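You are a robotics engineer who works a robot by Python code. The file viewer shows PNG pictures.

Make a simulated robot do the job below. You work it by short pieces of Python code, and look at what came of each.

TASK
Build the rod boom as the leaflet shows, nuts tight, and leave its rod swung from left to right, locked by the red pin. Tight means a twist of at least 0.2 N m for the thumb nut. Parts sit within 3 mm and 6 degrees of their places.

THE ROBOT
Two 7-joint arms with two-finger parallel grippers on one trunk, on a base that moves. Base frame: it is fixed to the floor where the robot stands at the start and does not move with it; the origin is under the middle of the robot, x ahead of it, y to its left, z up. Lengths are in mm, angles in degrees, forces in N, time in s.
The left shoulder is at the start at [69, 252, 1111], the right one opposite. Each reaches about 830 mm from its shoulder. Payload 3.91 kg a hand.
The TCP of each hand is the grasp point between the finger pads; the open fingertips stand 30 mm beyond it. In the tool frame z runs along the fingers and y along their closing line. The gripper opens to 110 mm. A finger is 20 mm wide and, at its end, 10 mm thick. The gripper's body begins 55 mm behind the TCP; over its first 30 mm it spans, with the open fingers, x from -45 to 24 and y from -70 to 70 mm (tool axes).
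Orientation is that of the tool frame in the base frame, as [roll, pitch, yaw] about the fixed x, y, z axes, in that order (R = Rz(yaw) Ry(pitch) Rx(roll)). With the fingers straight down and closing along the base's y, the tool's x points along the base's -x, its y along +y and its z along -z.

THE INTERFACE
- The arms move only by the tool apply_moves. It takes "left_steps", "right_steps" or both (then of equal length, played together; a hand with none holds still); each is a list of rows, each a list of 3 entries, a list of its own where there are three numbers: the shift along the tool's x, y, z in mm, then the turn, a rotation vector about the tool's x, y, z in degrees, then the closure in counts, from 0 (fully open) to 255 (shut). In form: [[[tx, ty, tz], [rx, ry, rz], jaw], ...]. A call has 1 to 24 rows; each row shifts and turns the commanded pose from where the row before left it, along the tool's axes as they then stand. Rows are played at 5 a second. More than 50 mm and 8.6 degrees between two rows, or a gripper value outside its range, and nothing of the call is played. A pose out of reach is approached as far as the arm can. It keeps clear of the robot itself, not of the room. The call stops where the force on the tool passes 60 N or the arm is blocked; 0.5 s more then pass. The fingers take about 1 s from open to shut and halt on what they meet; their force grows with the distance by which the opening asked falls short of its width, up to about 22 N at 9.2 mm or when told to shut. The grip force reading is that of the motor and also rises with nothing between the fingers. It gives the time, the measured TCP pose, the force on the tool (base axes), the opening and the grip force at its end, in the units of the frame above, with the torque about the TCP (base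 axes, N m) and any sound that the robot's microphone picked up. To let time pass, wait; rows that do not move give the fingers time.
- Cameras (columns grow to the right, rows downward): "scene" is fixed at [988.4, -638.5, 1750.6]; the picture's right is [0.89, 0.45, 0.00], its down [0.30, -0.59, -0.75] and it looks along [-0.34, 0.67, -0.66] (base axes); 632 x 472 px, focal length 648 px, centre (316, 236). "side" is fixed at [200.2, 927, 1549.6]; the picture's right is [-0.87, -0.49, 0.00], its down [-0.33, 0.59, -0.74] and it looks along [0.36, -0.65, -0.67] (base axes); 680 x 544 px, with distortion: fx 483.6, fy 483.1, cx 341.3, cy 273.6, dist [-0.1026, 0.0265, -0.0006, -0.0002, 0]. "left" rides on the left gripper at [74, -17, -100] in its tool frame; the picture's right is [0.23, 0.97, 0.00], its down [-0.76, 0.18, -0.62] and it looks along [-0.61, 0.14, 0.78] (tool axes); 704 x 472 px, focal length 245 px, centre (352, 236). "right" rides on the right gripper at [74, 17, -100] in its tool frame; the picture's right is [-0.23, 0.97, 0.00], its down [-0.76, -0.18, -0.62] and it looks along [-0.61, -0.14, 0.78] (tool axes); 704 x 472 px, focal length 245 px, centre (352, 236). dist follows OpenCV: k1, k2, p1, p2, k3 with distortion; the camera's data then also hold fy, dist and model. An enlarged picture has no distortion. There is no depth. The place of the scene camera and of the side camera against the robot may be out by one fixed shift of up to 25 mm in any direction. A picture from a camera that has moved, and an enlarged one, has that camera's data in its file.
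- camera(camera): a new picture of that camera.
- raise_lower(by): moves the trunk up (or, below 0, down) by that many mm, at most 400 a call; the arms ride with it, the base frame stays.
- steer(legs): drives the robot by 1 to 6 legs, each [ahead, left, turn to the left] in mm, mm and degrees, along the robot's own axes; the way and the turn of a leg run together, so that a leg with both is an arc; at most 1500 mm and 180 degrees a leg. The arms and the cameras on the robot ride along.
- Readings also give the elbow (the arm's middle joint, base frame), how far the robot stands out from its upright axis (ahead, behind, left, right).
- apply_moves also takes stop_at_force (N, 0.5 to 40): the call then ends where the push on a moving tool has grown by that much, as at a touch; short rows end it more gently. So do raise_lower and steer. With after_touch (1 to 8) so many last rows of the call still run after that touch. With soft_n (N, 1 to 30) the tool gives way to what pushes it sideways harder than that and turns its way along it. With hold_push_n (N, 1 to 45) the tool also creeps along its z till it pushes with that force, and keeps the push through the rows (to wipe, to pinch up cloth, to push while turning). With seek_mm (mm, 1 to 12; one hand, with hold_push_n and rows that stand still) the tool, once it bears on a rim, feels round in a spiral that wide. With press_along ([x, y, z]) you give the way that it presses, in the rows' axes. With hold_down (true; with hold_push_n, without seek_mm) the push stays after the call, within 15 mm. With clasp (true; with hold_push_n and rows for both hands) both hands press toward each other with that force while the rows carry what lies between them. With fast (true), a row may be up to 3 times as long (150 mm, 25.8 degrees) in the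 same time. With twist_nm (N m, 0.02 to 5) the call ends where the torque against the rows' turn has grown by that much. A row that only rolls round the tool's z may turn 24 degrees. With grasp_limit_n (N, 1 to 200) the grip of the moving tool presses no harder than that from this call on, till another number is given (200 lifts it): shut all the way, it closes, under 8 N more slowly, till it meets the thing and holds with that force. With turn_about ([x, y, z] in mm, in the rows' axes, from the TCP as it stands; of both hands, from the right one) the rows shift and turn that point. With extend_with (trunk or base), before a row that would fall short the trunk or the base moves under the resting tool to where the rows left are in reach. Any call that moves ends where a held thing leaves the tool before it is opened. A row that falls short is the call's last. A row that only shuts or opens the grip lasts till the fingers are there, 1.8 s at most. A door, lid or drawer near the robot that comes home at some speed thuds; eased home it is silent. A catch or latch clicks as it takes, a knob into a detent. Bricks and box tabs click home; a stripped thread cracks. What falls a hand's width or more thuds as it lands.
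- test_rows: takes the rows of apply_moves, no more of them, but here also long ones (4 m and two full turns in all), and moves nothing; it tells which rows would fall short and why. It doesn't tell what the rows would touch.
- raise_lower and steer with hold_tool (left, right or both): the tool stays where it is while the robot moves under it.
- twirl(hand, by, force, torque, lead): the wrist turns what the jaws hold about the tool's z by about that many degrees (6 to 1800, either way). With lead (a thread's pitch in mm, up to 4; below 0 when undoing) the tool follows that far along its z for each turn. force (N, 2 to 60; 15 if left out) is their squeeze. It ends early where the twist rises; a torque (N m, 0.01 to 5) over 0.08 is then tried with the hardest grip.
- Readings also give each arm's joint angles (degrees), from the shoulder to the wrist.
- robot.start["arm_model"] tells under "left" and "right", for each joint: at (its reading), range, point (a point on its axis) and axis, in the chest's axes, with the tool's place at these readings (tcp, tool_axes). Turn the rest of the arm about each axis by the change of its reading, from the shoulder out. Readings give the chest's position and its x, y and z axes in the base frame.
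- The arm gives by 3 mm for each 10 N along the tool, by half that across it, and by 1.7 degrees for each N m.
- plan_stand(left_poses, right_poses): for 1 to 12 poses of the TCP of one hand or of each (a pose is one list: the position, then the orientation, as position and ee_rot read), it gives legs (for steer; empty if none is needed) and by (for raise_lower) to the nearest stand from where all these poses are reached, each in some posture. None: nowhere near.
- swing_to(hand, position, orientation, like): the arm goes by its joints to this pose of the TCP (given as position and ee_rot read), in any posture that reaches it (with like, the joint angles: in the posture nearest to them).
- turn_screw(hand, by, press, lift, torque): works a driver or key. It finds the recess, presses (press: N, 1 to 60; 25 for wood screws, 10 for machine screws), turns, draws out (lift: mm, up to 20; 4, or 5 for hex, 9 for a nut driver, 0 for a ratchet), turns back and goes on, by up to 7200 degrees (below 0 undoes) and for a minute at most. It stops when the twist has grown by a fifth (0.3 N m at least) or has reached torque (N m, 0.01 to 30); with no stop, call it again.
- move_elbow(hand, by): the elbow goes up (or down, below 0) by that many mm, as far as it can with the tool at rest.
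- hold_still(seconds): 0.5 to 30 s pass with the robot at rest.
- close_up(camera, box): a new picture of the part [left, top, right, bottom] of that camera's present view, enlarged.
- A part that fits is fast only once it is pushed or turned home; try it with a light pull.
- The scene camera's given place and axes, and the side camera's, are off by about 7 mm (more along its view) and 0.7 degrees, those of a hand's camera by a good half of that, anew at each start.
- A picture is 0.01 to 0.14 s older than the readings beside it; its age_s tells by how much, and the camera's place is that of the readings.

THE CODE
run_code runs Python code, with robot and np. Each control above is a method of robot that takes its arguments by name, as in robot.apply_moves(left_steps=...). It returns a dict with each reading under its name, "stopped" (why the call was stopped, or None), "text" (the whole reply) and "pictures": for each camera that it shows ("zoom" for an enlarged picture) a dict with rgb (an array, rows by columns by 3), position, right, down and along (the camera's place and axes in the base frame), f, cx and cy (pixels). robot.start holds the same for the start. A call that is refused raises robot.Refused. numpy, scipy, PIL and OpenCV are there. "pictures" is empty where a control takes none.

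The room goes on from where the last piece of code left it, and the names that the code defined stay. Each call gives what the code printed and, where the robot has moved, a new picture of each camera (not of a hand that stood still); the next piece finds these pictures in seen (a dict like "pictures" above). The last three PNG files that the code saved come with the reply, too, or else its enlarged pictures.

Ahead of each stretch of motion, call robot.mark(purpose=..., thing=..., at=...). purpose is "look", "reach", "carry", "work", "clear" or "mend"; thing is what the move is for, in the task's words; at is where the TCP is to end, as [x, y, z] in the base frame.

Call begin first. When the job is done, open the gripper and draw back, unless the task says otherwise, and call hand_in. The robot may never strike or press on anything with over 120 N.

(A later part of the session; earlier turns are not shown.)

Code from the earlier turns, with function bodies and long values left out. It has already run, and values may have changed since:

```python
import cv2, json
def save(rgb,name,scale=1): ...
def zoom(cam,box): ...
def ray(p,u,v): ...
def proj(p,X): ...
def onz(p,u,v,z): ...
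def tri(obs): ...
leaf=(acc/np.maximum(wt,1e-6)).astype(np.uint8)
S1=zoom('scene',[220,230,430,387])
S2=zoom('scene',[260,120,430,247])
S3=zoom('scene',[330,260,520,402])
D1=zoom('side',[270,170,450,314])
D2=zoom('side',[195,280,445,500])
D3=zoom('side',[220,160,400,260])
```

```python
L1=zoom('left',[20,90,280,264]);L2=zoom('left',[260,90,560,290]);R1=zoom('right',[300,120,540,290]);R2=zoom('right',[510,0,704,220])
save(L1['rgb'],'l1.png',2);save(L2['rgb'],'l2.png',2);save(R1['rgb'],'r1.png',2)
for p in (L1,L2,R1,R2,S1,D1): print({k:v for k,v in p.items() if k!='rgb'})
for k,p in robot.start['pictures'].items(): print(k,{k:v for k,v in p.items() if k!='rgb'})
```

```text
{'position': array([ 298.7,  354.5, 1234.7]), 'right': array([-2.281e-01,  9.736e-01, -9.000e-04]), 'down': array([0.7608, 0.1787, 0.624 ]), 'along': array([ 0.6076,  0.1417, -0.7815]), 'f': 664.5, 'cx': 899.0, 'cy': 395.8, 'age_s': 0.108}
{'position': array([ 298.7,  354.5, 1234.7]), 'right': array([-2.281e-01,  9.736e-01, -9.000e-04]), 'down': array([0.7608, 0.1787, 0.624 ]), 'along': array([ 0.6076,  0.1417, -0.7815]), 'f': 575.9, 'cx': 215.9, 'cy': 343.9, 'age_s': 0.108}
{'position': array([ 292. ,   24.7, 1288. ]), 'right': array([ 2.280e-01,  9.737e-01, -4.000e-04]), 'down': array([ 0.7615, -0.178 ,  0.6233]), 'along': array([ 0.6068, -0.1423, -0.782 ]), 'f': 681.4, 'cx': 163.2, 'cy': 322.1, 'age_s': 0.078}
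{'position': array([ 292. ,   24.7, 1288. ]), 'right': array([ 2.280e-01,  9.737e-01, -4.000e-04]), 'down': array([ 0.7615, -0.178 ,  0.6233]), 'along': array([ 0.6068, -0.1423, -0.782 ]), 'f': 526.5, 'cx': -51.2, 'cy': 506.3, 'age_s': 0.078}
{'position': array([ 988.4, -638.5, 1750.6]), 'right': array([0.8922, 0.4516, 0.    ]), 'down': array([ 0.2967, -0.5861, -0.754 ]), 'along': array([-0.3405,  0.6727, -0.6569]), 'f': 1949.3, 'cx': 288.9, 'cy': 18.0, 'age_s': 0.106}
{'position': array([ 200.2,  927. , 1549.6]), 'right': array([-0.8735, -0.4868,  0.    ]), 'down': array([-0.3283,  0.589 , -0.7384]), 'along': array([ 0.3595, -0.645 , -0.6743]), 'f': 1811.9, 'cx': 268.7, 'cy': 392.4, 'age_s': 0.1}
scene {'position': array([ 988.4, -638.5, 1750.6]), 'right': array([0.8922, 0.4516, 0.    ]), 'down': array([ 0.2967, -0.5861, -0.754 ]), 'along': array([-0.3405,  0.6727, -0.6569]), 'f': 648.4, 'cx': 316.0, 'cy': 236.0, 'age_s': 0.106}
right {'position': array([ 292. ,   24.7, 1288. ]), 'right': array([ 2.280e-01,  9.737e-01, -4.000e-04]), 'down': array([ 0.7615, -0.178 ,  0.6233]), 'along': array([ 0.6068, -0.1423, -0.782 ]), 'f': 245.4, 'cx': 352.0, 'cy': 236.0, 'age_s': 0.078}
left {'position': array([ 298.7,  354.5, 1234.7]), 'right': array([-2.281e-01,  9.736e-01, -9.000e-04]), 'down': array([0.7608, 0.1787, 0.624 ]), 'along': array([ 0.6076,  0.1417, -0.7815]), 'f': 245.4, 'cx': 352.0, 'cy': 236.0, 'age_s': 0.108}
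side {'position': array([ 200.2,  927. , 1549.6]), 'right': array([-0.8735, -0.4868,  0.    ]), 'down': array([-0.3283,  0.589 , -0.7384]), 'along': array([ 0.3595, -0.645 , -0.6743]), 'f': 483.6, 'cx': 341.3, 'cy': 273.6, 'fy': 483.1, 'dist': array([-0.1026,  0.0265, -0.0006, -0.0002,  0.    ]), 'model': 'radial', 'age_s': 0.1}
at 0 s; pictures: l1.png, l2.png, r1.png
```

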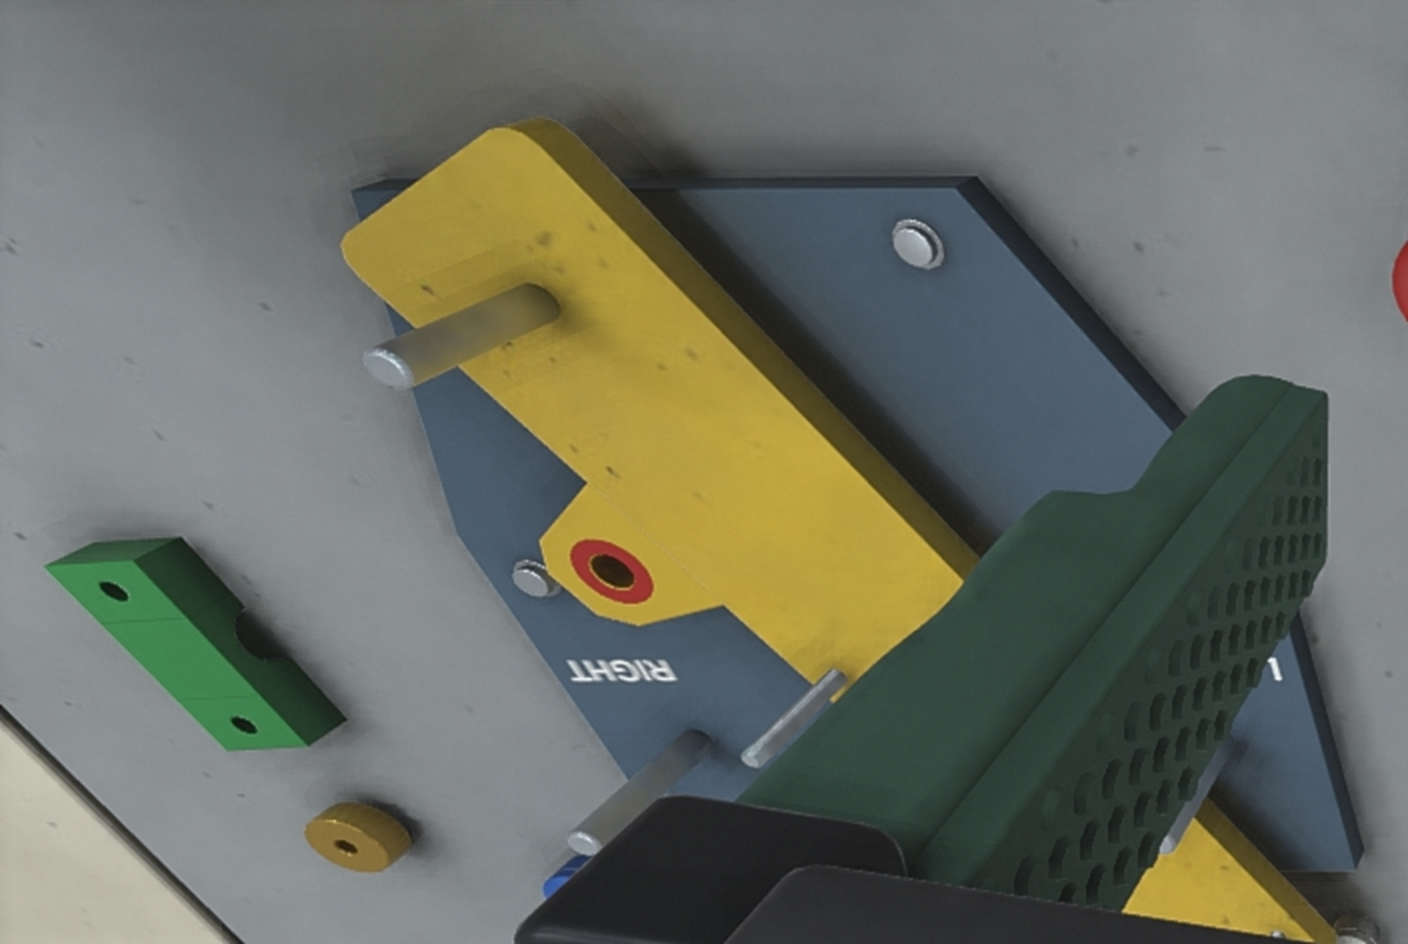

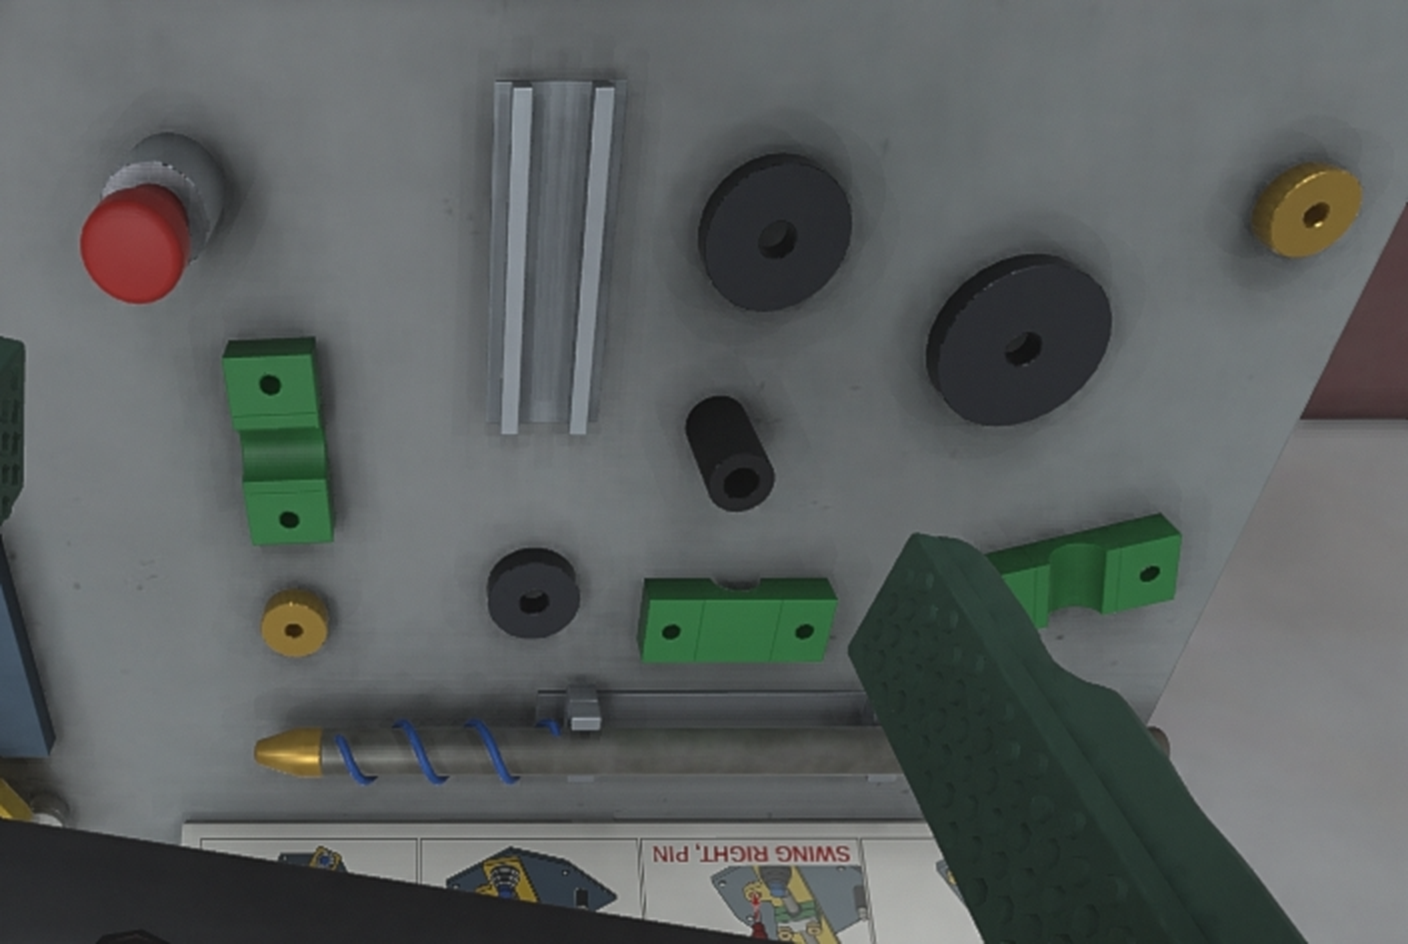

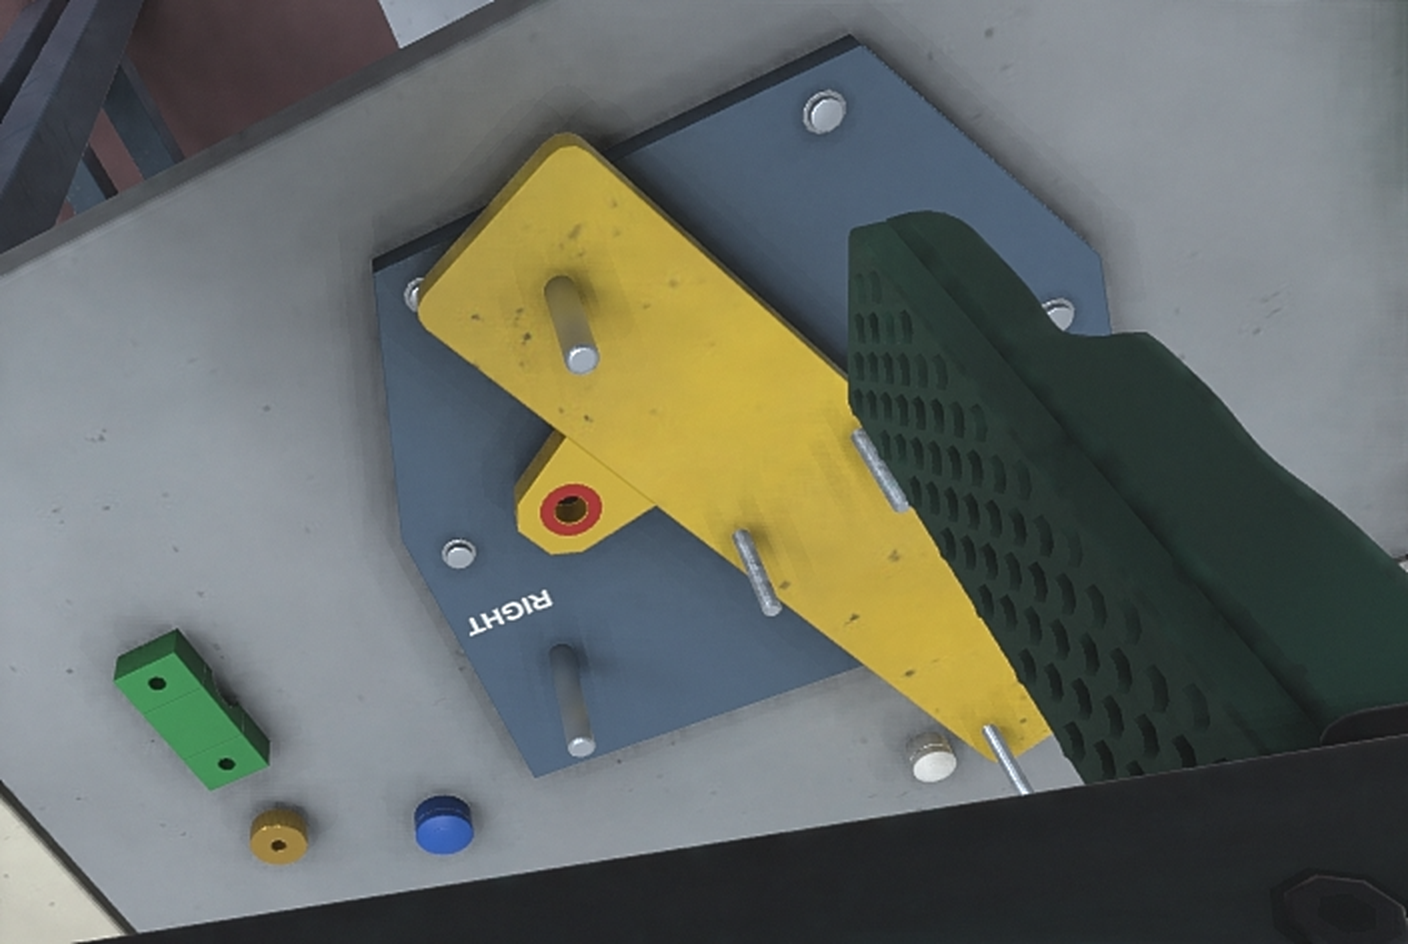

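```python
S4=zoom('scene',[240,340,420,460])
save(R2['rgb'],'r2.png',2);save(S4['rgb'],'s4.png',2)
```

```text
at 0 s; pictures: r2.png, s4.png
```

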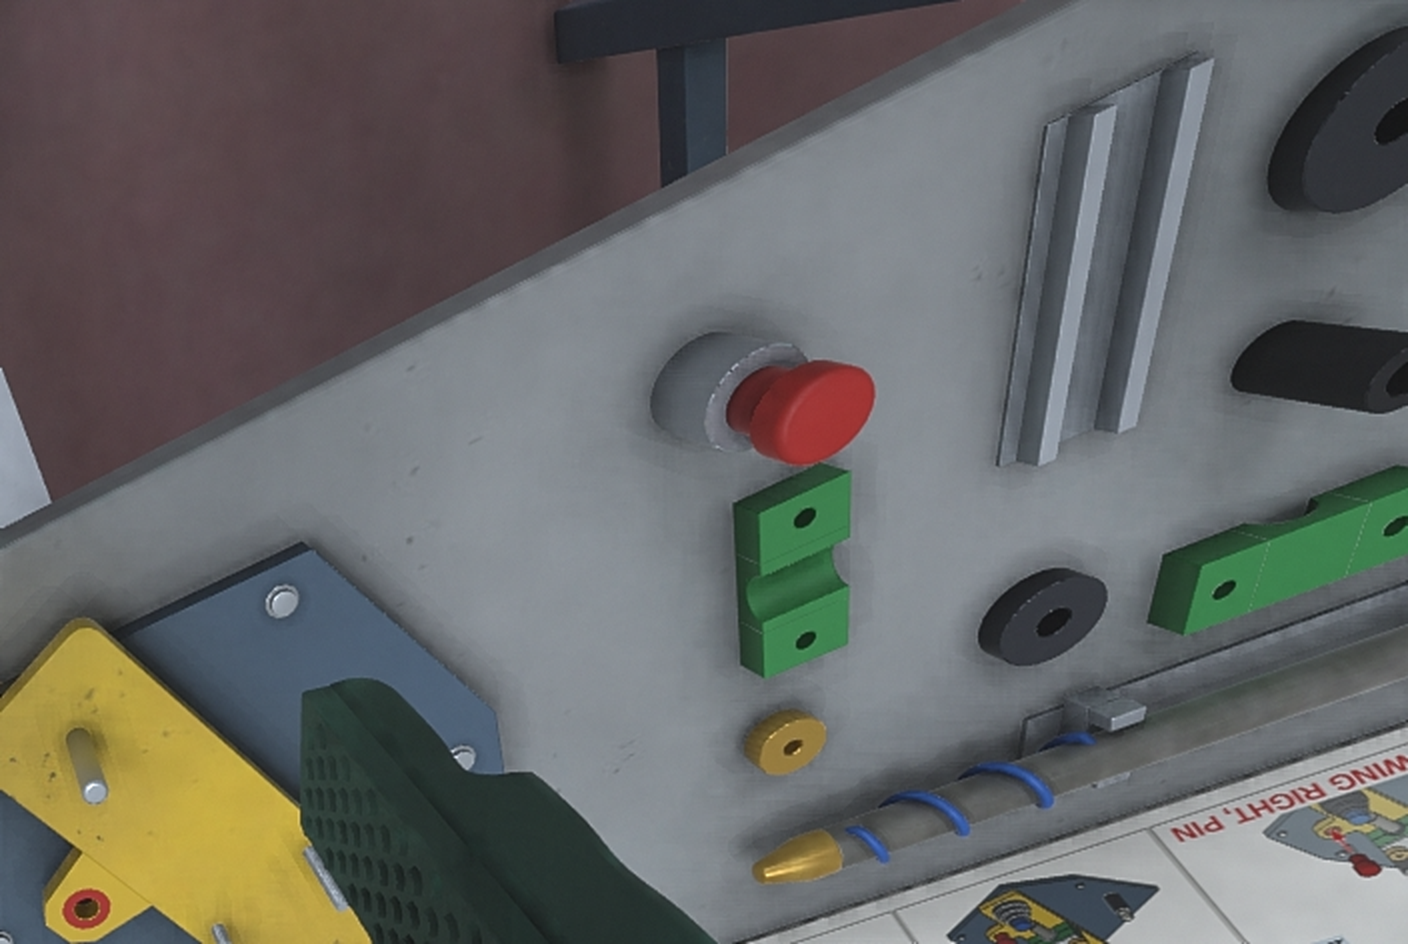

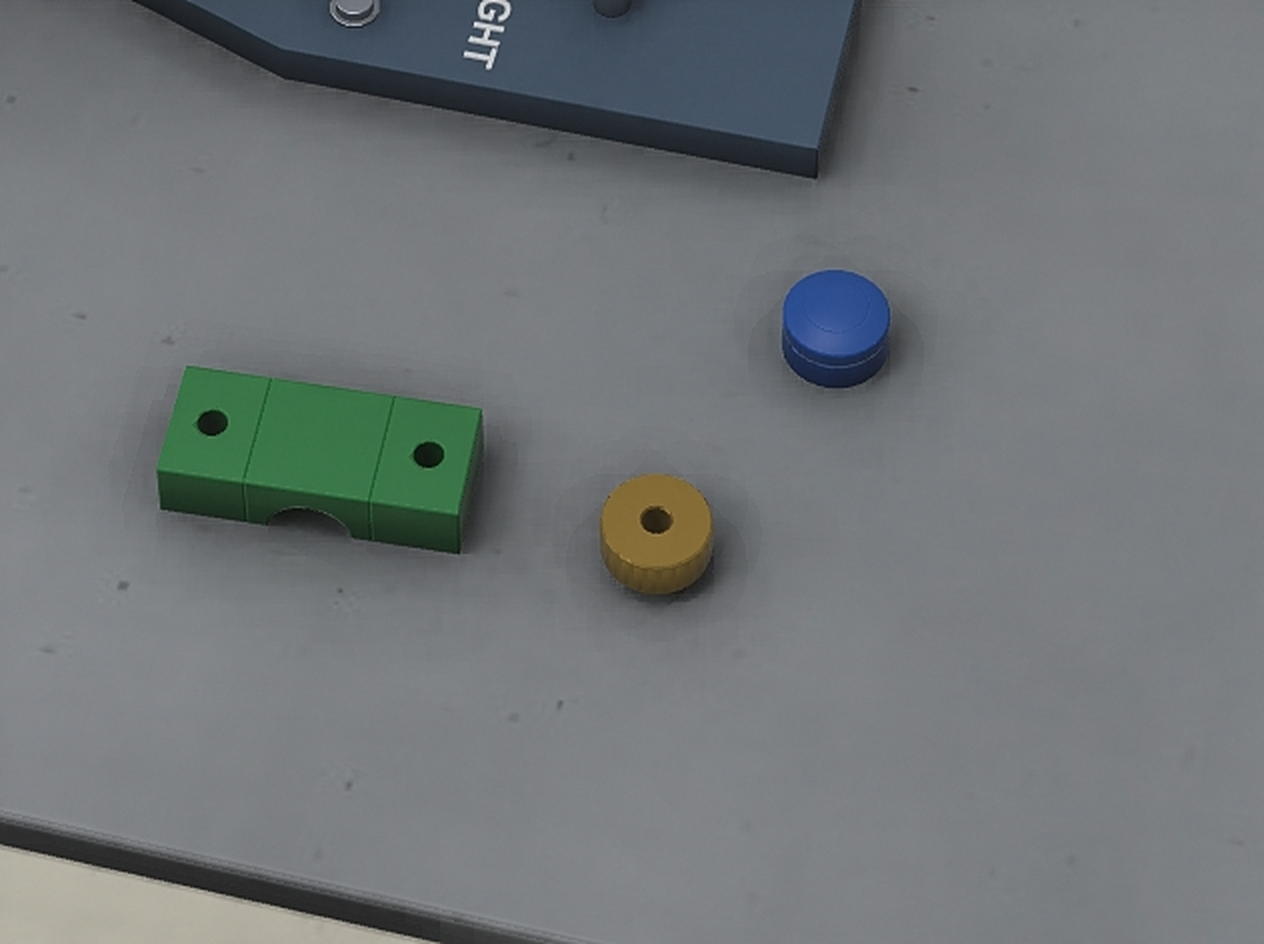

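```python
from scipy.optimize import least_squares
from scipy.spatial.transform import Rotation as Rot
OBS=[]
def addobs(p,cam,d,s=2,sig=1.0):
    for k,(u,v) in d.items(): OBS.append(dict(p=p,cam=cam,name=k,u=u/s,v=v/s,sig=sig))
addobs(S1,'scene',dict(pv=(189,250),sNL=(543,150),sNR=(574,262),sFL=(999,87),sFR=(1045,196),pL=(771,95),pR=(646,495),ring=(419,456),b1=(265,204),b2=(594,147),b3=(138,489),b4=(424,618),cNL=(241,176),cML=(564,116),cNR=(85,516),cFR=(821,744),cFRb=(820,770),wc2=(1131,402)))
addobs(D1,'side',dict(sFR=(217,376),sFL=(233,482),sNR=(709,332),sNL=(743,436),pL=(485,537),pR=(646,203),ring=(856,376),b2=(681,749),b4=(842,334),cFR=(497,258),cFL=(257,717),cML=(717,807),cNL=(1091,752),blue=(498,172),nutA=(628,82),upAf=(773,107),upAn=(916,125),wc1=(135,664),wc2=(144,486),nutB=(357,1018),loAf=(535,1060)))
addobs(L1,'left',dict(pv=(387,368),ring=(612,571),b1=(913,243),b4=(530,578),pR=(583,842),sNR=(750,759),cNL=(957,188),cNR=(352,190),cFL=(1355,870),upAn=(113,591),upAf=(244,725),nutA=(346,847)))
addobs(R1,'right',dict(pv=(582,359),ring=(571,509),b1=(825,113),b4=(458,554),pR=(581,746),sNR=(772,609),sNL=(901,505),cNL=(861,47),cNR=(373,272),cFR=(535,777),cML=(1101,258),upAn=(156,683),upAf=(226,764),nutA=(278,845),blue=(444,832),wc2=(935,764)))
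addobs(L2,'left',dict(pin=(134,252),loAn=(270,384),loAf=(289,519),nutB=(293,630),dS=(534,601),upBm=(671,632),upBp=(805,632),slA=(741,482),dM=(777,239),dL=(1023,348),nutC=(1316,214),loBp=(1150,573)))
addobs(R2,'right',dict(loAn=(805,517),loAf=(805,640),nutB=(793,747),dS=(1053,621),upBm=(1224,590),upBp=(1396,526),pin=(825,413)))
addobs(S2,'scene',dict(nutC=(469,101),dL=(544,239),dM=(376,372),slA=(576,328),loBp=(834,146),loBm=(851,230),upBp=(847,359),upBm=(818,451),dS=(750,558),loAn=(390,689),loAf=(562,710),nutB=(728,743),pin=(167,580),tip=(903,780)))
addobs(D2,'side',dict(nutB=(671,119),loAf=(785,145),loAn=(907,168),dS=(623,295),upBm=(547,390),upBp=(496,503),slA=(745,409),dM=(921,524),dL=(754,715),loBm=(447,692),loBp=(430,840),nutC=(821,961),pin=(1072,66)))
addobs(L2,'left',dict(tip=(257,752)),sig=2)
addobs(S3,'scene',dict(wc2=(519,246),slB=(983,257),pl2p=(999,504),pl2m=(991,652),nutD=(962,754),blue=(194,775)))
addobs(S3,'scene',dict(wc1=(466,42)),sig=2)
addobs(D3,'side',dict(nutD=(324,406),pl2m=(259,496),pl2p=(199,579),slB=(153,573),blue=(878,414),nutA=(1008,325)))
addobs(S4,'scene',dict(upAn=(212,422),upAf=(428,454),nutA=(656,519),blue=(836,310)))
CAMS=['scene','side','left','right']
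CORR={c:np.zeros(6) for c in CAMS}
def camR(p):
    M=np.stack([p['right'],p['down'],p['along']],1).astype(float)
    U,_,Vt=np.linalg.svd(M);return U@Vt
def fix(p,cam,c=None):
    c=CORR[cam] if c is None else c
    M=camR(p);q=dict(p)
    q['position']=np.array(p['position'])+M@c[:3]
    M2=M@Rot.from_rotvec(np.radians(c[3:])).as_matrix()
    q['right'],q['down'],q['along']=M2.T
    return q
PTS={}
EXTRA=[]
def solve(verbose=True):
    names=sorted({o['name'] for o in OBS})
    names=[n for n in names if sum(o['name']==n for o in OBS)>=2]
    obs=[o for o in OBS if o['name'] in names]
    for n in names:
        if n not in PTS: PTS[n]=tri([(fix(o['p'],o['cam']),o['u'],o['v']) for o in obs if o['name']==n])[0]
    idx={n:i for i,n in enumerate(names)}
    ci=np.array([CAMS.index(o['cam']) for o in obs]);pi=np.array([idx[o['name']] for o in obs])
    Ms=np.array([camR(o['p']) for o in obs]);Os=np.array([o['p']['position'] for o in obs])
    f=np.array([o['p']['f'] for o in obs]);uv=np.array([[o['u']-o['p']['cx'],o['v']-o['p']['cy']] for o in obs]);sg=np.array([o['sig'] for o in obs])
    def res(x,raw=False):
        C=x[:24].reshape(4,6);X=x[24:].reshape(-1,3)
        Rs=Rot.from_rotvec(np.radians(C[:,3:])).as_matrix()
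        d=np.einsum('nji,nj->ni',Ms,X[pi]-Os)-C[ci,:3]
        d=np.einsum('nji,nj->ni',Rs[ci],d)
        e=(d[:,:2]/d[:,2:]*f[:,None]-uv)
        if raw: return e,e*(d[:,2]/f)[:,None]
        sig=np.sqrt((0.6*sg)**2+(0.15*f/d[:,2])**2)
        pr=np.concatenate([C[:2,:3].ravel()/15,C[:2,3:].ravel()/0.6,C[2:,:3].ravel()/2.5,C[2:,3:].ravel()/0.35])
        P={n:X[i] for n,i in idx.items()}
        ex=[np.atleast_1d(g(P,C)) for g in EXTRA]
        return np.concatenate([(e/sig[:,None]).ravel(),pr]+ex)
    x0=np.concatenate([CORR[c] for c in CAMS]+[PTS[n] for n in names])
    s=least_squares(res,x0,loss='soft_l1',f_scale=2)
    for i,c in enumerate(CAMS): CORR[c]=s.x[6*i:6*i+6]
    for n,i in idx.items(): PTS[n]=s.x[24+3*i:27+3*i]
    e,em=res(s.x,True)
    cov=np.linalg.pinv(s.jac.T@s.jac);sd=np.sqrt(np.diag(cov))
    if verbose:
        for i,c in enumerate(CAMS): print(c,CORR[c].round(2),sd[6*i:6*i+6].round(2))
        print('rms px',np.sqrt((e**2).mean()).round(2),'mm',np.sqrt((em**2).mean()).round(2))
        for o,a,b in zip(obs,e,em):
            if np.linalg.norm(b)>0.8: print('  big',o['cam'],o['name'],a.round(1),b.round(1))
    return names,sd[24:].reshape(-1,3)
np.set_printoptions(suppress=True,linewidth=160)
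names,sd=solve()
for n,s in zip(names,sd): print(n,PTS[n].round(1),s.round(1))
```

```text
scene [ -5.28  -1.56 -18.39   0.24  -0.48   0.09] [ 5.29  5.49 10.09  0.22  0.22  0.23]
side [  6.64 -12.73 -11.33   0.1   -0.11  -0.24] [4.19 4.1  6.66 0.22 0.23 0.22]
left [-1.74  0.11  0.46  0.29 -0.24  0.03] [2.34 1.93 1.9  0.24 0.21 0.2 ]
right [ 1.87 -1.11 -0.26 -0.26  0.27  0.08] [2.38 1.96 1.86 0.23 0.22 0.2 ]
rms px 0.28 mm 0.19
  big right cML [-0.8 -1.2] [-0.5 -0.8]
  big right blue [0.3 1.2] [0.2 1.1]
  big right wc2 [0.  0.9] [0.  0.8]
b1 [455.4 145.2 866.5] [2.7 2.5 3.9]
b2 [541.7 219.4 867.4] [3.2 2.6 4. ]
b4 [590.8  10.  867.1] [3.5 3.1 4.1]
blue [741.  -21.5 865.7] [4.5 3.5 4.3]
cFL [658.4 265.  864.3] [4.  2.9 4.2]
cFR [716.1  22.8 864. ] [4.3 3.2 4.2]
cML [523.4 232.9 863.9] [3.1 2.6 4. ]
cNL [439.4 156.8 862.8] [2.7 2.5 3.9]
cNR [475.6   1.6 863.3] [2.9 3.  4. ]
dL [400.5 576.5 863.5] [2.9 4.1 4.2]
dM [386.  482.5 863.6] [2.7 3.5 4.1]
dS [534.7 446.2 863.6] [3.3 3.4 4.1]
loAf [517.6 348.3 867.9] [3.1 2.9 4. ]
loAn [467.7 334.6 867.6] [2.8 2.8 4. ]
loBm [492.8 621.8 867.8] [3.3 4.5 4.3]
loBp [467.2 666.8 867.8] [3.2 4.8 4.3]
nutA [728.8 -95.2 867. ] [4.5 3.8 4.3]
nutB [567.1 357.6 866.8] [3.4 3.  4.1]
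nutC [340.9 639.3 866.1] [2.9 4.5 4.2]
nutD [913.3  72.3 867.3] [5.8 3.5 4.6]
pL [607.6 217.8 918.8] [3.5 2.6 3.7]
pR [649.2  41.9 918.9] [3.8 3.  3.8]
pin [415.9 295.7 917.2] [2.5 2.5 3.5]
pl2m [909.6 116.7 856.5] [5.8 3.4 4.6]
pl2p [897.  166.9 856.7] [5.7 3.3 4.6]
pv [484.6  58.4 932.7] [2.8 2.7 3.5]
ring [566.9  52.4 886. ] [3.3 2.9 3.9]
sFL [676.5 243.2 929.6] [3.9 2.7 3.7]
sFR [708.9 202.1 929.6] [4.2 2.8 3.8]
sNL [559.2 150.6 929.2] [3.2 2.5 3.5]
sNR [591.3 109.8 929.7] [3.4 2.6 3.6]
slA [453.3 491.  896.4] [2.9 3.5 3.9]
slB [871.8 214.7 897.2] [5.4 3.2 4.3]
tip [624.1 352.5 877.7] [3.7 3.1 4.1]
upAf [ 674.  -103.9  868.2] [4.1 3.8 4.2]
upAn [ 624.3 -119.1  868.1] [3.8 3.8 4.2]
upBm [533.4 501.3 868. ] [3.3 3.7 4.1]
upBp [521.4 552.  867.8] [3.3 4.  4.2]
wc1 [702.4 263.6 865.1] [4.2 2.9 4.2]
wc2 [747.7 190.9 865.6] [4.5 2.9 4.2]
at 0 s; pictures: none, as the robot has not moved
```

```python
def level(ns,s=0.15):
    return lambda P,C:(lambda z:(z-z.mean())/s)(np.array([P[n][2] for n in ns if n in P]))
EXTRA[:]=[level(['loAn','loAf','loBm','loBp','upAn','upAf','upBm','upBp']),level(['nutA','nutB','nutC','nutD']),level(['dL','dM','dS']),level(['pL','pR']),level(['sFL','sFR','sNL','sNR']),level(['slA','slB'],0.3),level(['cFL','cFR','cML','cNL','cNR'],0.3)]
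names,sd=solve()
for n,s in zip(names,sd): print(n,PTS[n].round(1),end='; ')
d=PTS['pL']-PTS['pR'];TH=np.degrees(np.arctan2(-d[0],d[1]));print('\nTH',TH)
def Rz(a): return Rot.from_euler('z',a,degrees=True).as_matrix()
def uvz(X): return Rz(-TH)@np.asarray(X,float)
def xyz(U): return Rz(TH)@np.asarray(U,float)
def ortho(p,z,u0,u1,v0,v1,s):
    uu,vv=np.meshgrid(np.arange(u1,u0,-1/s),np.arange(v1,v0,-1/s),indexing='ij')
    X=np.stack([uu,vv,np.full_like(uu,z)],-1)@Rz(TH).T
    q=(proj(p,X)-0.5).astype(np.float32)
    return cv2.remap(p['rgb'],q[...,0],q[...,1],cv2.INTER_CUBIC)
ZT=PTS['dL'][2]-10
SF=zoom('scene',[130,40,560,472])
o=ortho(fix(SF,'scene'),ZT,380,1020,-400,650,1.4).copy()
for u in range(400,1020,50): cv2.line(o,(0,int((1020-u)*1.4)),(20,int((1020-u)*1.4)),(255,255,0),1);cv2.putText(o,str(u),(22,int((1020-u)*1.4)+4),0,0.45,(255,255,0),1)
for v in range(-400,650,50): cv2.line(o,(int((650-v)*1.4),0),(int((650-v)*1.4),20),(255,255,0),1);cv2.putText(o,str(v),(int((650-v)*1.4)-14,34),0,0.45,(255,255,0),1)
save(o,'o.png')
s3=fix(S3,'scene')
print('back edge',[uvz(onz(s3,u/2,v/2,ZT)).round(1) for u,v in [(1160,100),(1130,900),(1172,100),(1145,900)]])
print('plate1',uvz(onz(s3,992/2,132/2,ZT+3)).round(1))
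for n in names: print(n,uvz(PTS[n]).round(1),end='; ')
```

```text
scene [ -4.46  -0.47 -17.89   0.29  -0.55   0.16] [4.88 3.58 9.95 0.05 0.17 0.15]
side [  6.27 -13.28 -11.52   0.03  -0.05  -0.31] [3.91 3.14 6.53 0.07 0.16 0.15]
left [-1.78  0.13  0.37  0.42 -0.21  0.05] [2.34 1.91 1.85 0.12 0.13 0.16]
right [ 1.92 -1.17 -0.23 -0.15  0.26  0.07] [2.38 1.94 1.81 0.12 0.15 0.16]
rms px 0.29 mm 0.2
  big right cML [-1.  -1.4] [-0.6 -0.9]
  big right blue [0.3 1.2] [0.2 1.1]
  big right wc2 [0. 1.] [0.  0.8]
b1 [454.5 145.2 866.3]; b2 [540.8 219.5 866.9]; b4 [589.9  10.  866.5]; blue [740.1 -21.4 864.8]; cFL [657.9 264.8 863.1]; cFR [715.2  22.9 863. ]; cML [522.5 232.9 863.2]; cNL [438.5 156.8 862.8]; cNR [474.7   1.7 863. ]; dL [399.6 576.6 863.3]; dM [385.1 482.6 863.3]; dS [533.8 446.2 863.2]; loAf [516.8 348.4 867.4]; loAn [466.8 334.6 867.4]; loBm [492.  621.8 867.4]; loBp [466.3 666.9 867.4]; nutA [727.8 -95.1 866.1]; nutB [566.3 357.7 866.2]; nutC [340.  639.4 866.1]; nutD [912.4  72.4 866.1]; pL [606.8 217.9 918.2]; pR [648.3  42.  918.2]; pin [415.1 295.7 917. ]; pl2m [908.7 116.8 855.2]; pl2p [896.1 167.  855.5]; pv [483.8  58.5 932.3]; ring [566.   52.5 885.5]; sFL [675.7 243.3 928.9]; sFR [708.1 202.2 928.9]; sNL [558.4 150.6 928.9]; sNR [590.6 109.8 929. ]; slA [452.4 491.  896.1]; slB [871.  214.8 896.1]; tip [623.3 352.6 877.1]; upAf [ 673.  -103.8  867.4]; upAn [ 623.4 -119.   867.4]; upBm [532.5 501.4 867.4]; upBp [520.6 552.1 867.4]; wc1 [701.6 263.6 864.3]; wc2 [746.8 190.9 864.7]; 
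TH 13.28098373167367
back edge [array([949.2, 130.3, 853.3]), array([ 949.5, -164.6,  853.3]), array([952.7, 131.2, 853.3]), array([ 953.2, -163.8,  853.3])]
plate1 [900.6 101.6 856.3]
b1 [475.7  36.9 866.3]; b2 [576.8  89.4 866.9]; b4 [ 576.4 -125.7  866.5]; blue [ 715.4 -190.8  864.8]; cFL [701.1 106.5 863.1]; cFR [ 701.3 -142.1  863. ]; cML [562.1 106.7 863.2]; cNL [462.8  51.9 862.8]; cNR [ 462.4 -107.4  863. ]; dL [521.4 469.4 863.3]; dM [485.6 381.2 863.3]; dS [622.  311.7 863.2]; loAf [583.  220.4 867.4]; loAn [531.2 218.5 867.4]; loBm [621.7 492.2 867.4]; loBp [607.  542.  867.4]; nutA [ 686.5 -259.7  866.1]; nutB [633.3 218.  866.2]; nutC [477.8 544.2 866.1]; nutD [ 904.6 -139.2  866.1]; pL [640.7  72.6 918.2]; pR [ 640.7 -108.   918.2]; pin [471.9 192.5 917. ]; pl2m [911.3 -95.1 855.2]; pl2p [910.5 -43.3 855.5]; pv [484.3 -54.2 932.3]; ring [562.9 -78.9 885.5]; sFL [713.5  81.6 928.9]; sFR [735.6  34.1 928.9]; sNL [578.   18.3 928.9]; sNR [600.  -28.8 929. ]; slA [553.1 373.9 896.1]; slB [897.1   8.9 896.1]; tip [687.6 200.  877.1]; upAf [ 631.2 -255.7  867.4]; upAn [ 579.3 -259.   867.4]; upBm [633.5 365.6 867.4]; upBp [633.5 417.7 867.4]; wc1 [743.4  95.4 864.3]; wc2 [770.7  14.3 864.7];
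at 0 s; pictures: o.png
```

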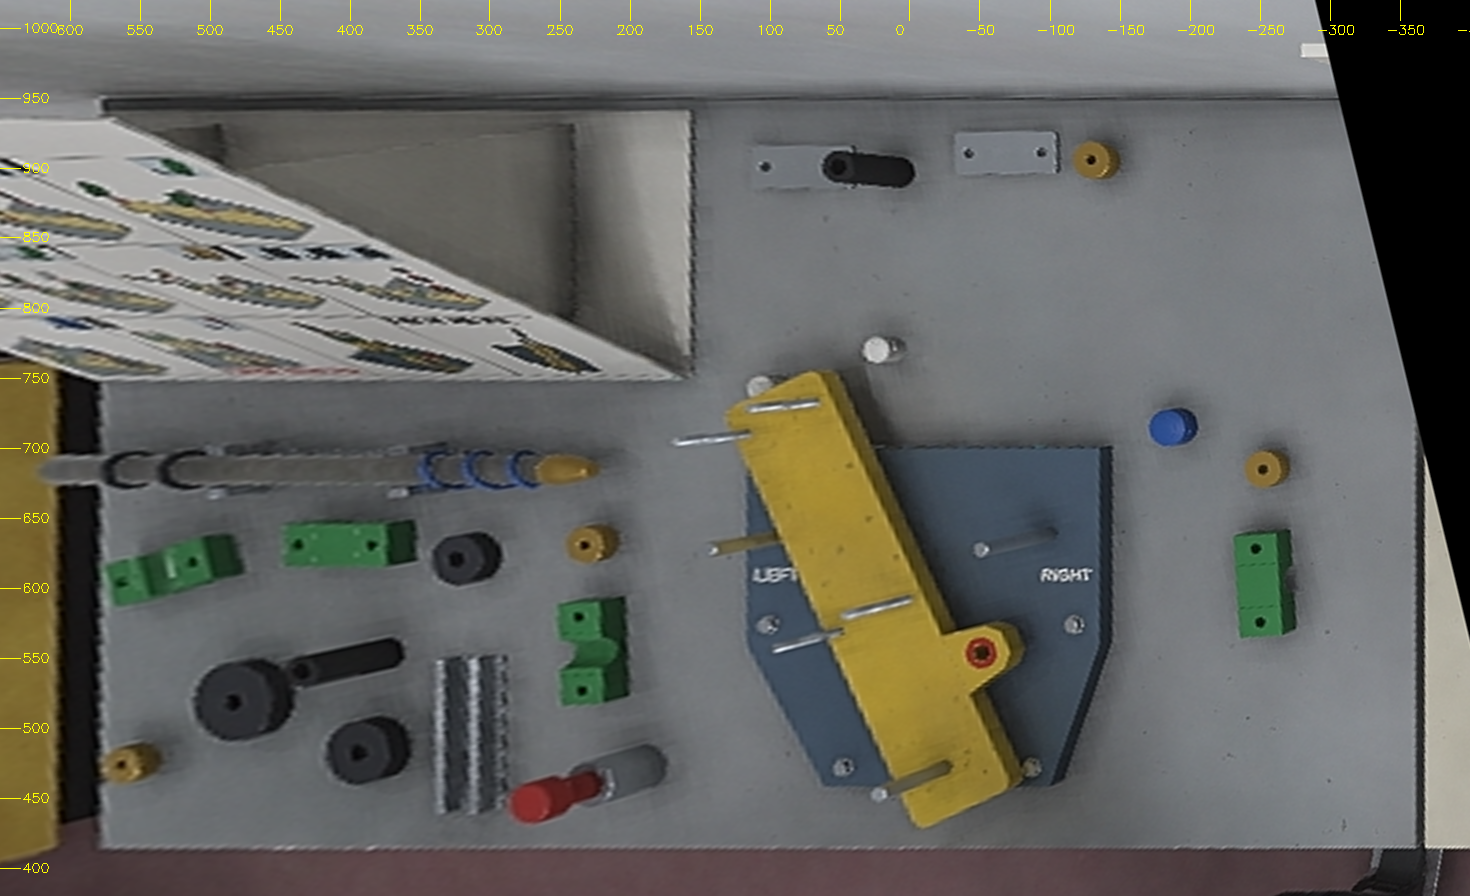

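```python
def RT(yaw,tilt=0,):
    # tool down, tool x toward the robot at yaw 0 (bench frame); tilt>0 leans the wrist toward tool +x
    return Rz(TH+yaw)@np.diag([-1.,1,-1])@Rot.from_euler('y',-tilt,degrees=True).as_matrix()
def pose6(U,R): return list(map(float,xyz(U)))+list(map(float,Rot.from_matrix(R).as_euler('xyz',degrees=True)))
print(RT(0,10)[:,2], Rz(-TH)@RT(0,10)[:,2])
rp=[pose6([897,9,905],RT(0,8)),pose6([905,-69,884],RT(0,5)),pose6([897,76,884],RT(0,5)),pose6([905,-139,884],RT(0,5)),pose6([605,-257,886],RT(90)),pose6([686,-260,886],RT(0)),pose6([743,95,884],RT(0)),pose6([725,58,940],RT(25)),pose6([484,-54,960],RT(0)),pose6([641,-108,980],RT(0))]
lp=[pose6([478,544,886],RT(0)),pose6([614,517,886],RT(-74)),pose6([688,370,895],RT(-90)),pose6([472,192,935],RT(0)),pose6([725,58,940],RT(-65)),pose6([484,-54,960],RT(0)),pose6([641,72,980],RT(0)),pose6([516,-57,950],RT(0))]
for kw in (dict(right_poses=rp),dict(left_poses=lp),dict(left_poses=lp,right_poses=rp)):
    try: print(robot.plan_stand(**kw)['text'])
    except Exception as e: print(e)
A=zoom('side',[380,0,680,300]);B=zoom('side',[380,250,680,544]);C=zoom('scene',[0,0,320,240])
save(A['rgb'],'a.png',1.6);save(B['rgb'],'b.png',1.6);save(C['rgb'],'c.png',1.8)
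```

```text
[ 0.16900399  0.03989163 -0.98480775] [ 0.17364818  0.         -0.98480775]
legs: [[150.0, 375.0, 0.0], [0.0, 0.0, 60.0]]
by: 0.0
legs: [[75.0, 0.0, 0.0], [0.0, 0.0, -15.0]]
by: -200.0
legs: None
by: None
at 0 s; pictures: scene, side, a.png, b.png, c.png
```

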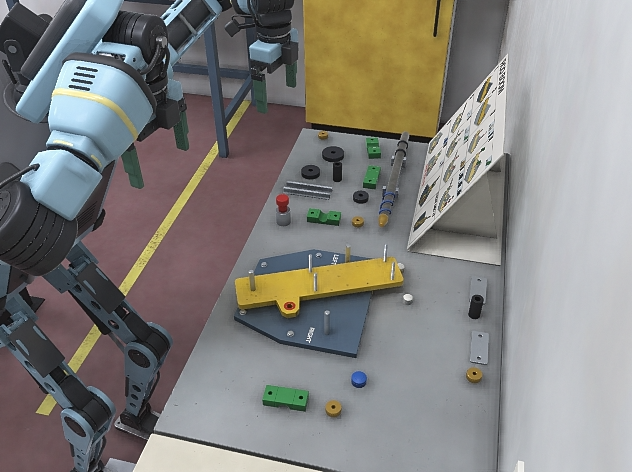

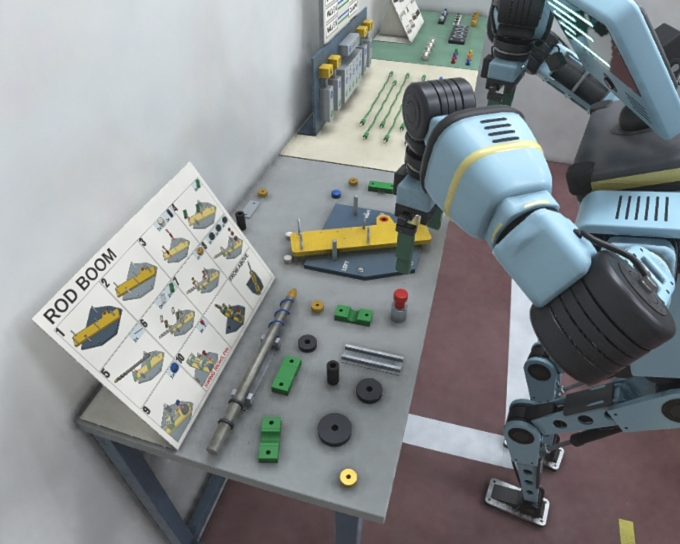

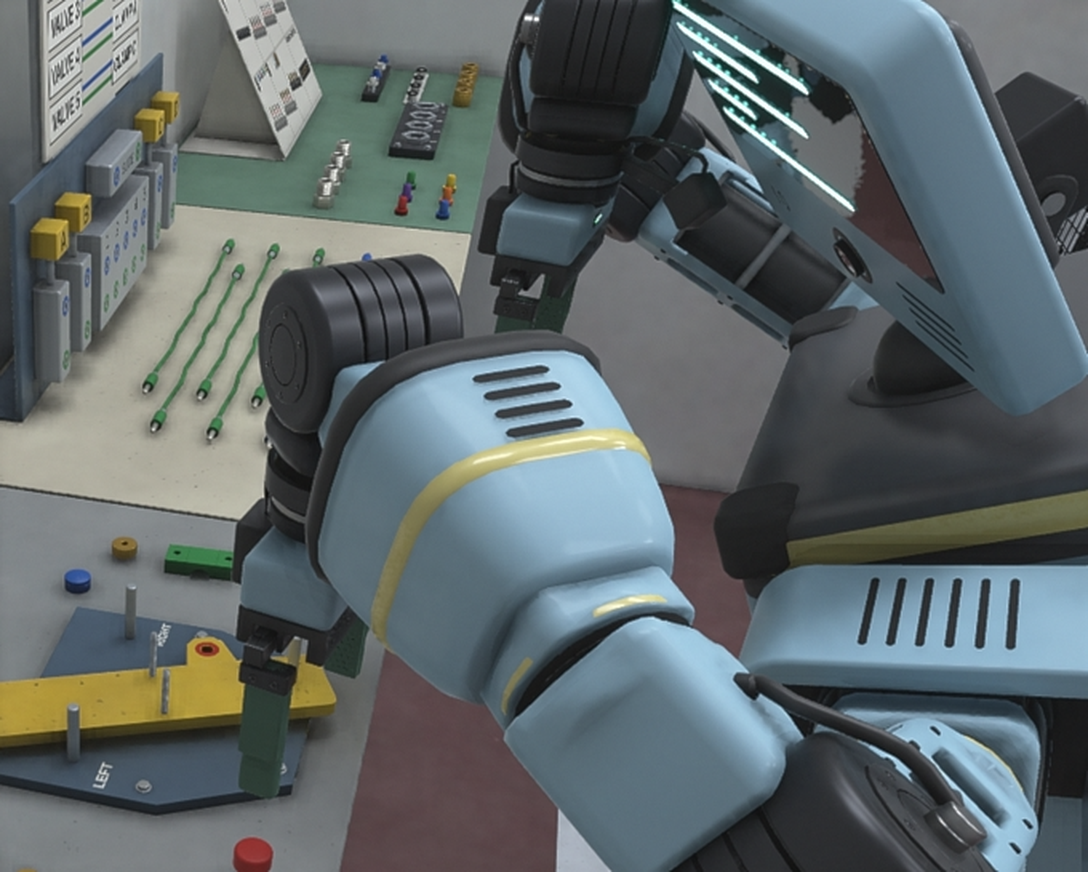

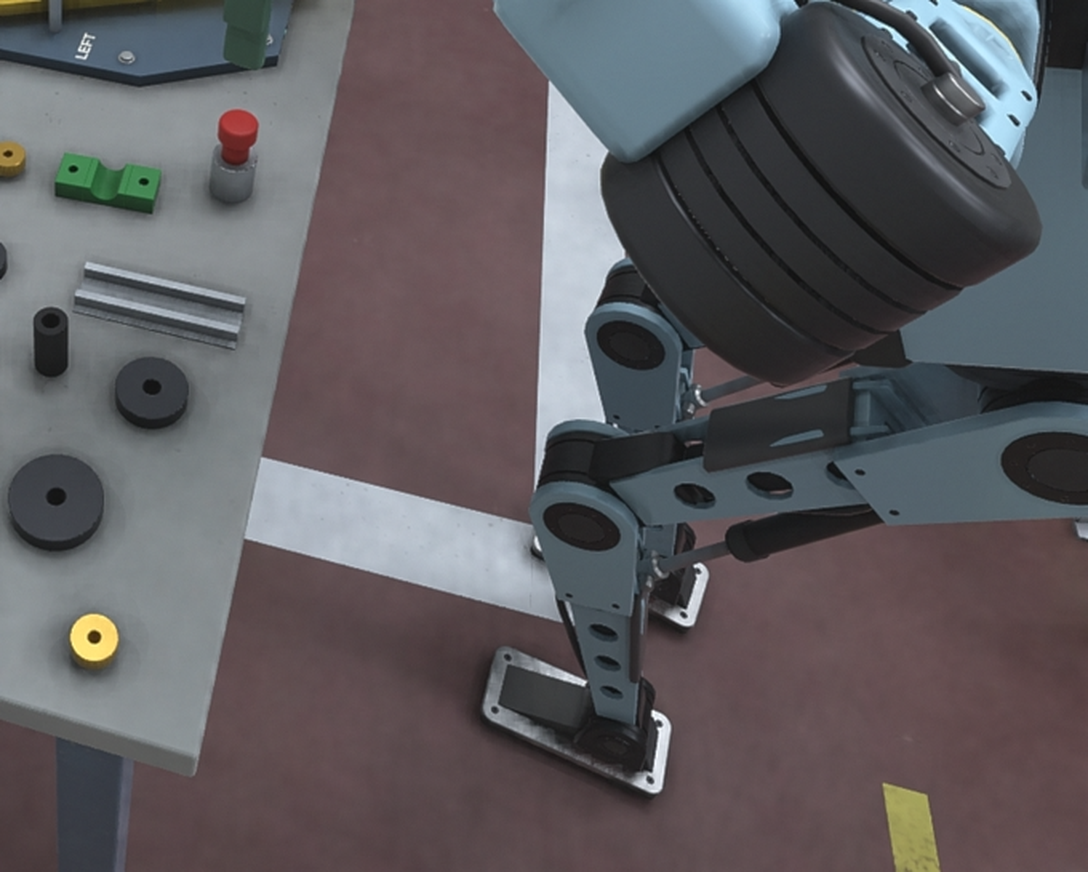

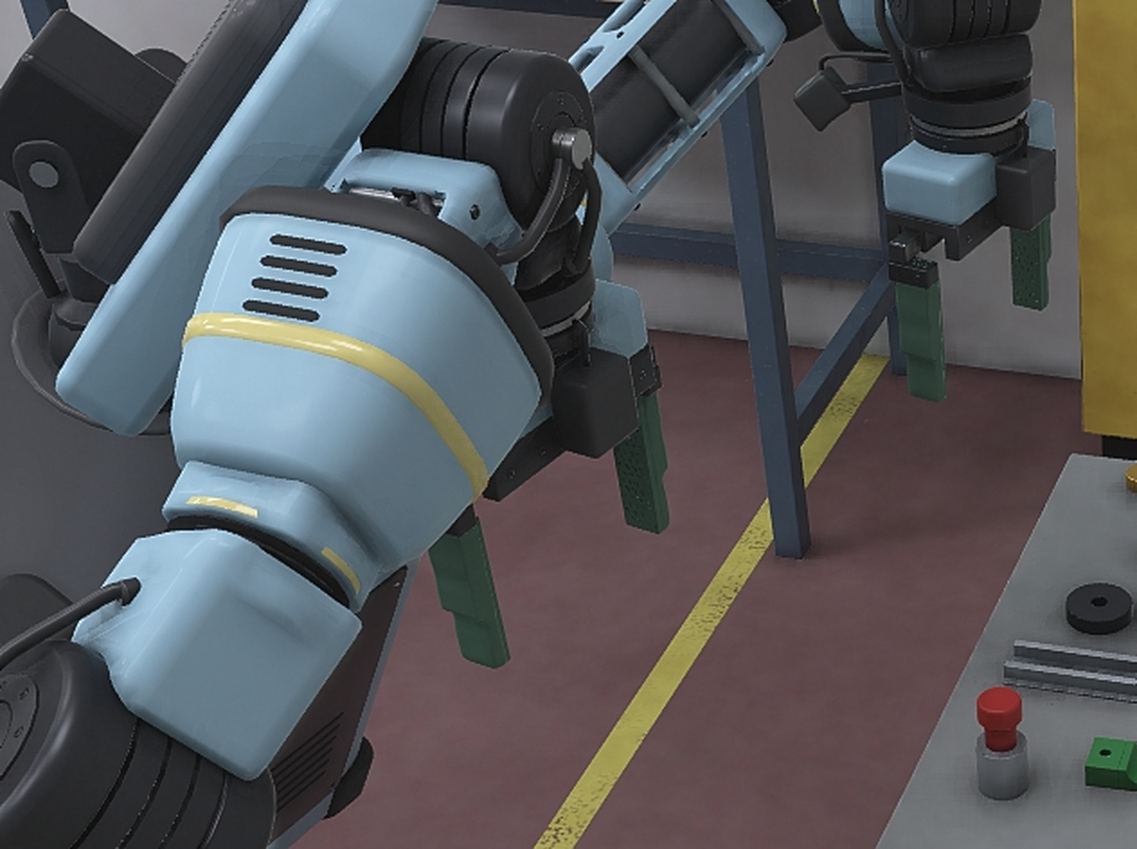

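```python
AM=robot.start['arm_model']
ST=dict(robot.start)
def eul(e): return Rot.from_euler('xyz',e,degrees=True).as_matrix()
def fk_chest(h,q,allp=False):
    m=AM[h];R=np.eye(3);t=np.zeros(3);pts=[];axs=[]
    for i in range(7):
        a=np.array(m['axis'][i]);a/=np.linalg.norm(a);p=np.array(m['point'][i])
        pts.append(R@p+t);axs.append(R@a)
        Ri=Rot.from_rotvec(a*np.radians(q[i]-m['at'][i])).as_matrix()
        t=R@(p-Ri@p)+t;R=R@Ri
    P=R@np.array(m['tcp'])+t;Rt=R@np.array(m['tool_axes']).T
    return (P,Rt,np.array(pts),np.array(axs)) if allp else (P,Rt)
CP=np.array(ST['chest position']);CA=np.array(ST['chest axes']).T
for h in ('left','right'):
    P,R,pts,ax=fk_chest(h,ST[h+'_joint angles'],True);print(h,(CA@P+CP).round(1),(pts@CA.T+CP).round(0))
    print(np.linalg.norm(pts[3]-pts[1]),np.linalg.norm(pts[5]-pts[3]),np.linalg.norm(P-pts[5]))
def rows_to(P0,R0,P1,R1,jaw,n=1):
    rv=Rot.from_matrix(R0.T@R1).as_rotvec();rows=[];R=R0
    for i in range(n):
        rows.append([list(map(float,R.T@(P1-P0)/n)),list(map(float,np.degrees(rv)/n)),int(jaw)]);R=R@Rot.from_rotvec(rv/n).as_matrix()
    return rows
def test_seq(h,seq,stand=None):
    # seq in bench coords; stand=(u,v,heading rel. bench) as if the robot stood there
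    P=np.array(ST[h+'_position']);R=eul(ST[h+'_ee_rot']);rows=[]
    b=ST['robot x, y, heading']
    for U,R1 in seq:
        X=xyz(U)
        if stand is not None:
            T=Rz(b[2]-TH-stand[2]);X=T@(X-xyz([stand[0],stand[1],0]))+np.array([b[0],b[1],0]);R1=T@R1
        rows+=rows_to(P,R,X,R1,0);P,R=X,R1
    return robot.test_rows(**{h+'_steps':rows})
for stand in [(200,60,0),(240,60,0)]:
    r=test_seq('right',[([700,-100,1050],RT(0)),([897,9,905],RT(0,10)),([905,-69,884],RT(0,6)),([897,76,884],RT(0,6)),([905,-139,884],RT(0,8)),([686,-260,886],RT(0)),([743,95,884],RT(0)),([725,58,940],RT(25)),([484,-54,960],RT(0)),([605,-257,886],RT(90))],stand)
    print(stand,r['text'])
print(r.keys())
```

```text
left [ 371.2  371.7 1134.6] [[  68.  183. 1111.]
 [  68.  253. 1111.]
 [  80.  345. 1148.]
 [ 132.  551. 1246.]
 [ 219.  508. 1282.]
 [ 371.  372. 1325.]
 [ 371.  372. 1270.]]
334.1651539514272 308.67118572164 190.0127627278611
right [ 365.     6.1 1189.2] [[  68. -181. 1111.]
 [  68. -251. 1111.]
 [ 161. -264. 1144.]
 [ 377. -268. 1237.]
 [ 392. -181. 1290.]
 [ 365.    6. 1379.]
 [ 365.    6. 1324.]]
334.13208375751987 308.6771435301396 189.9643124378897
(200, 60, 0) right hand would fall short: row 4, 5 (row 4: the arm is stretched; short by 66.0 mm and 0.0 degrees; another posture of the arm reaches the last pose; with extend_with the robot looks for a place from which the rows are in reach)
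(240, 60, 0) right hand would fall short: row 9, 10 (row 9: joint 4 at its end (1 is at the shoulder); short by 31.0 mm and 3.0 degrees; another posture of the arm reaches the last pose; with extend_with the robot looks for a place from which the rows are in reach)
dict_keys(['stopped', 'text', 'right hand would fall short', 'pictures'])
at 0 s; pictures: scene, side
```

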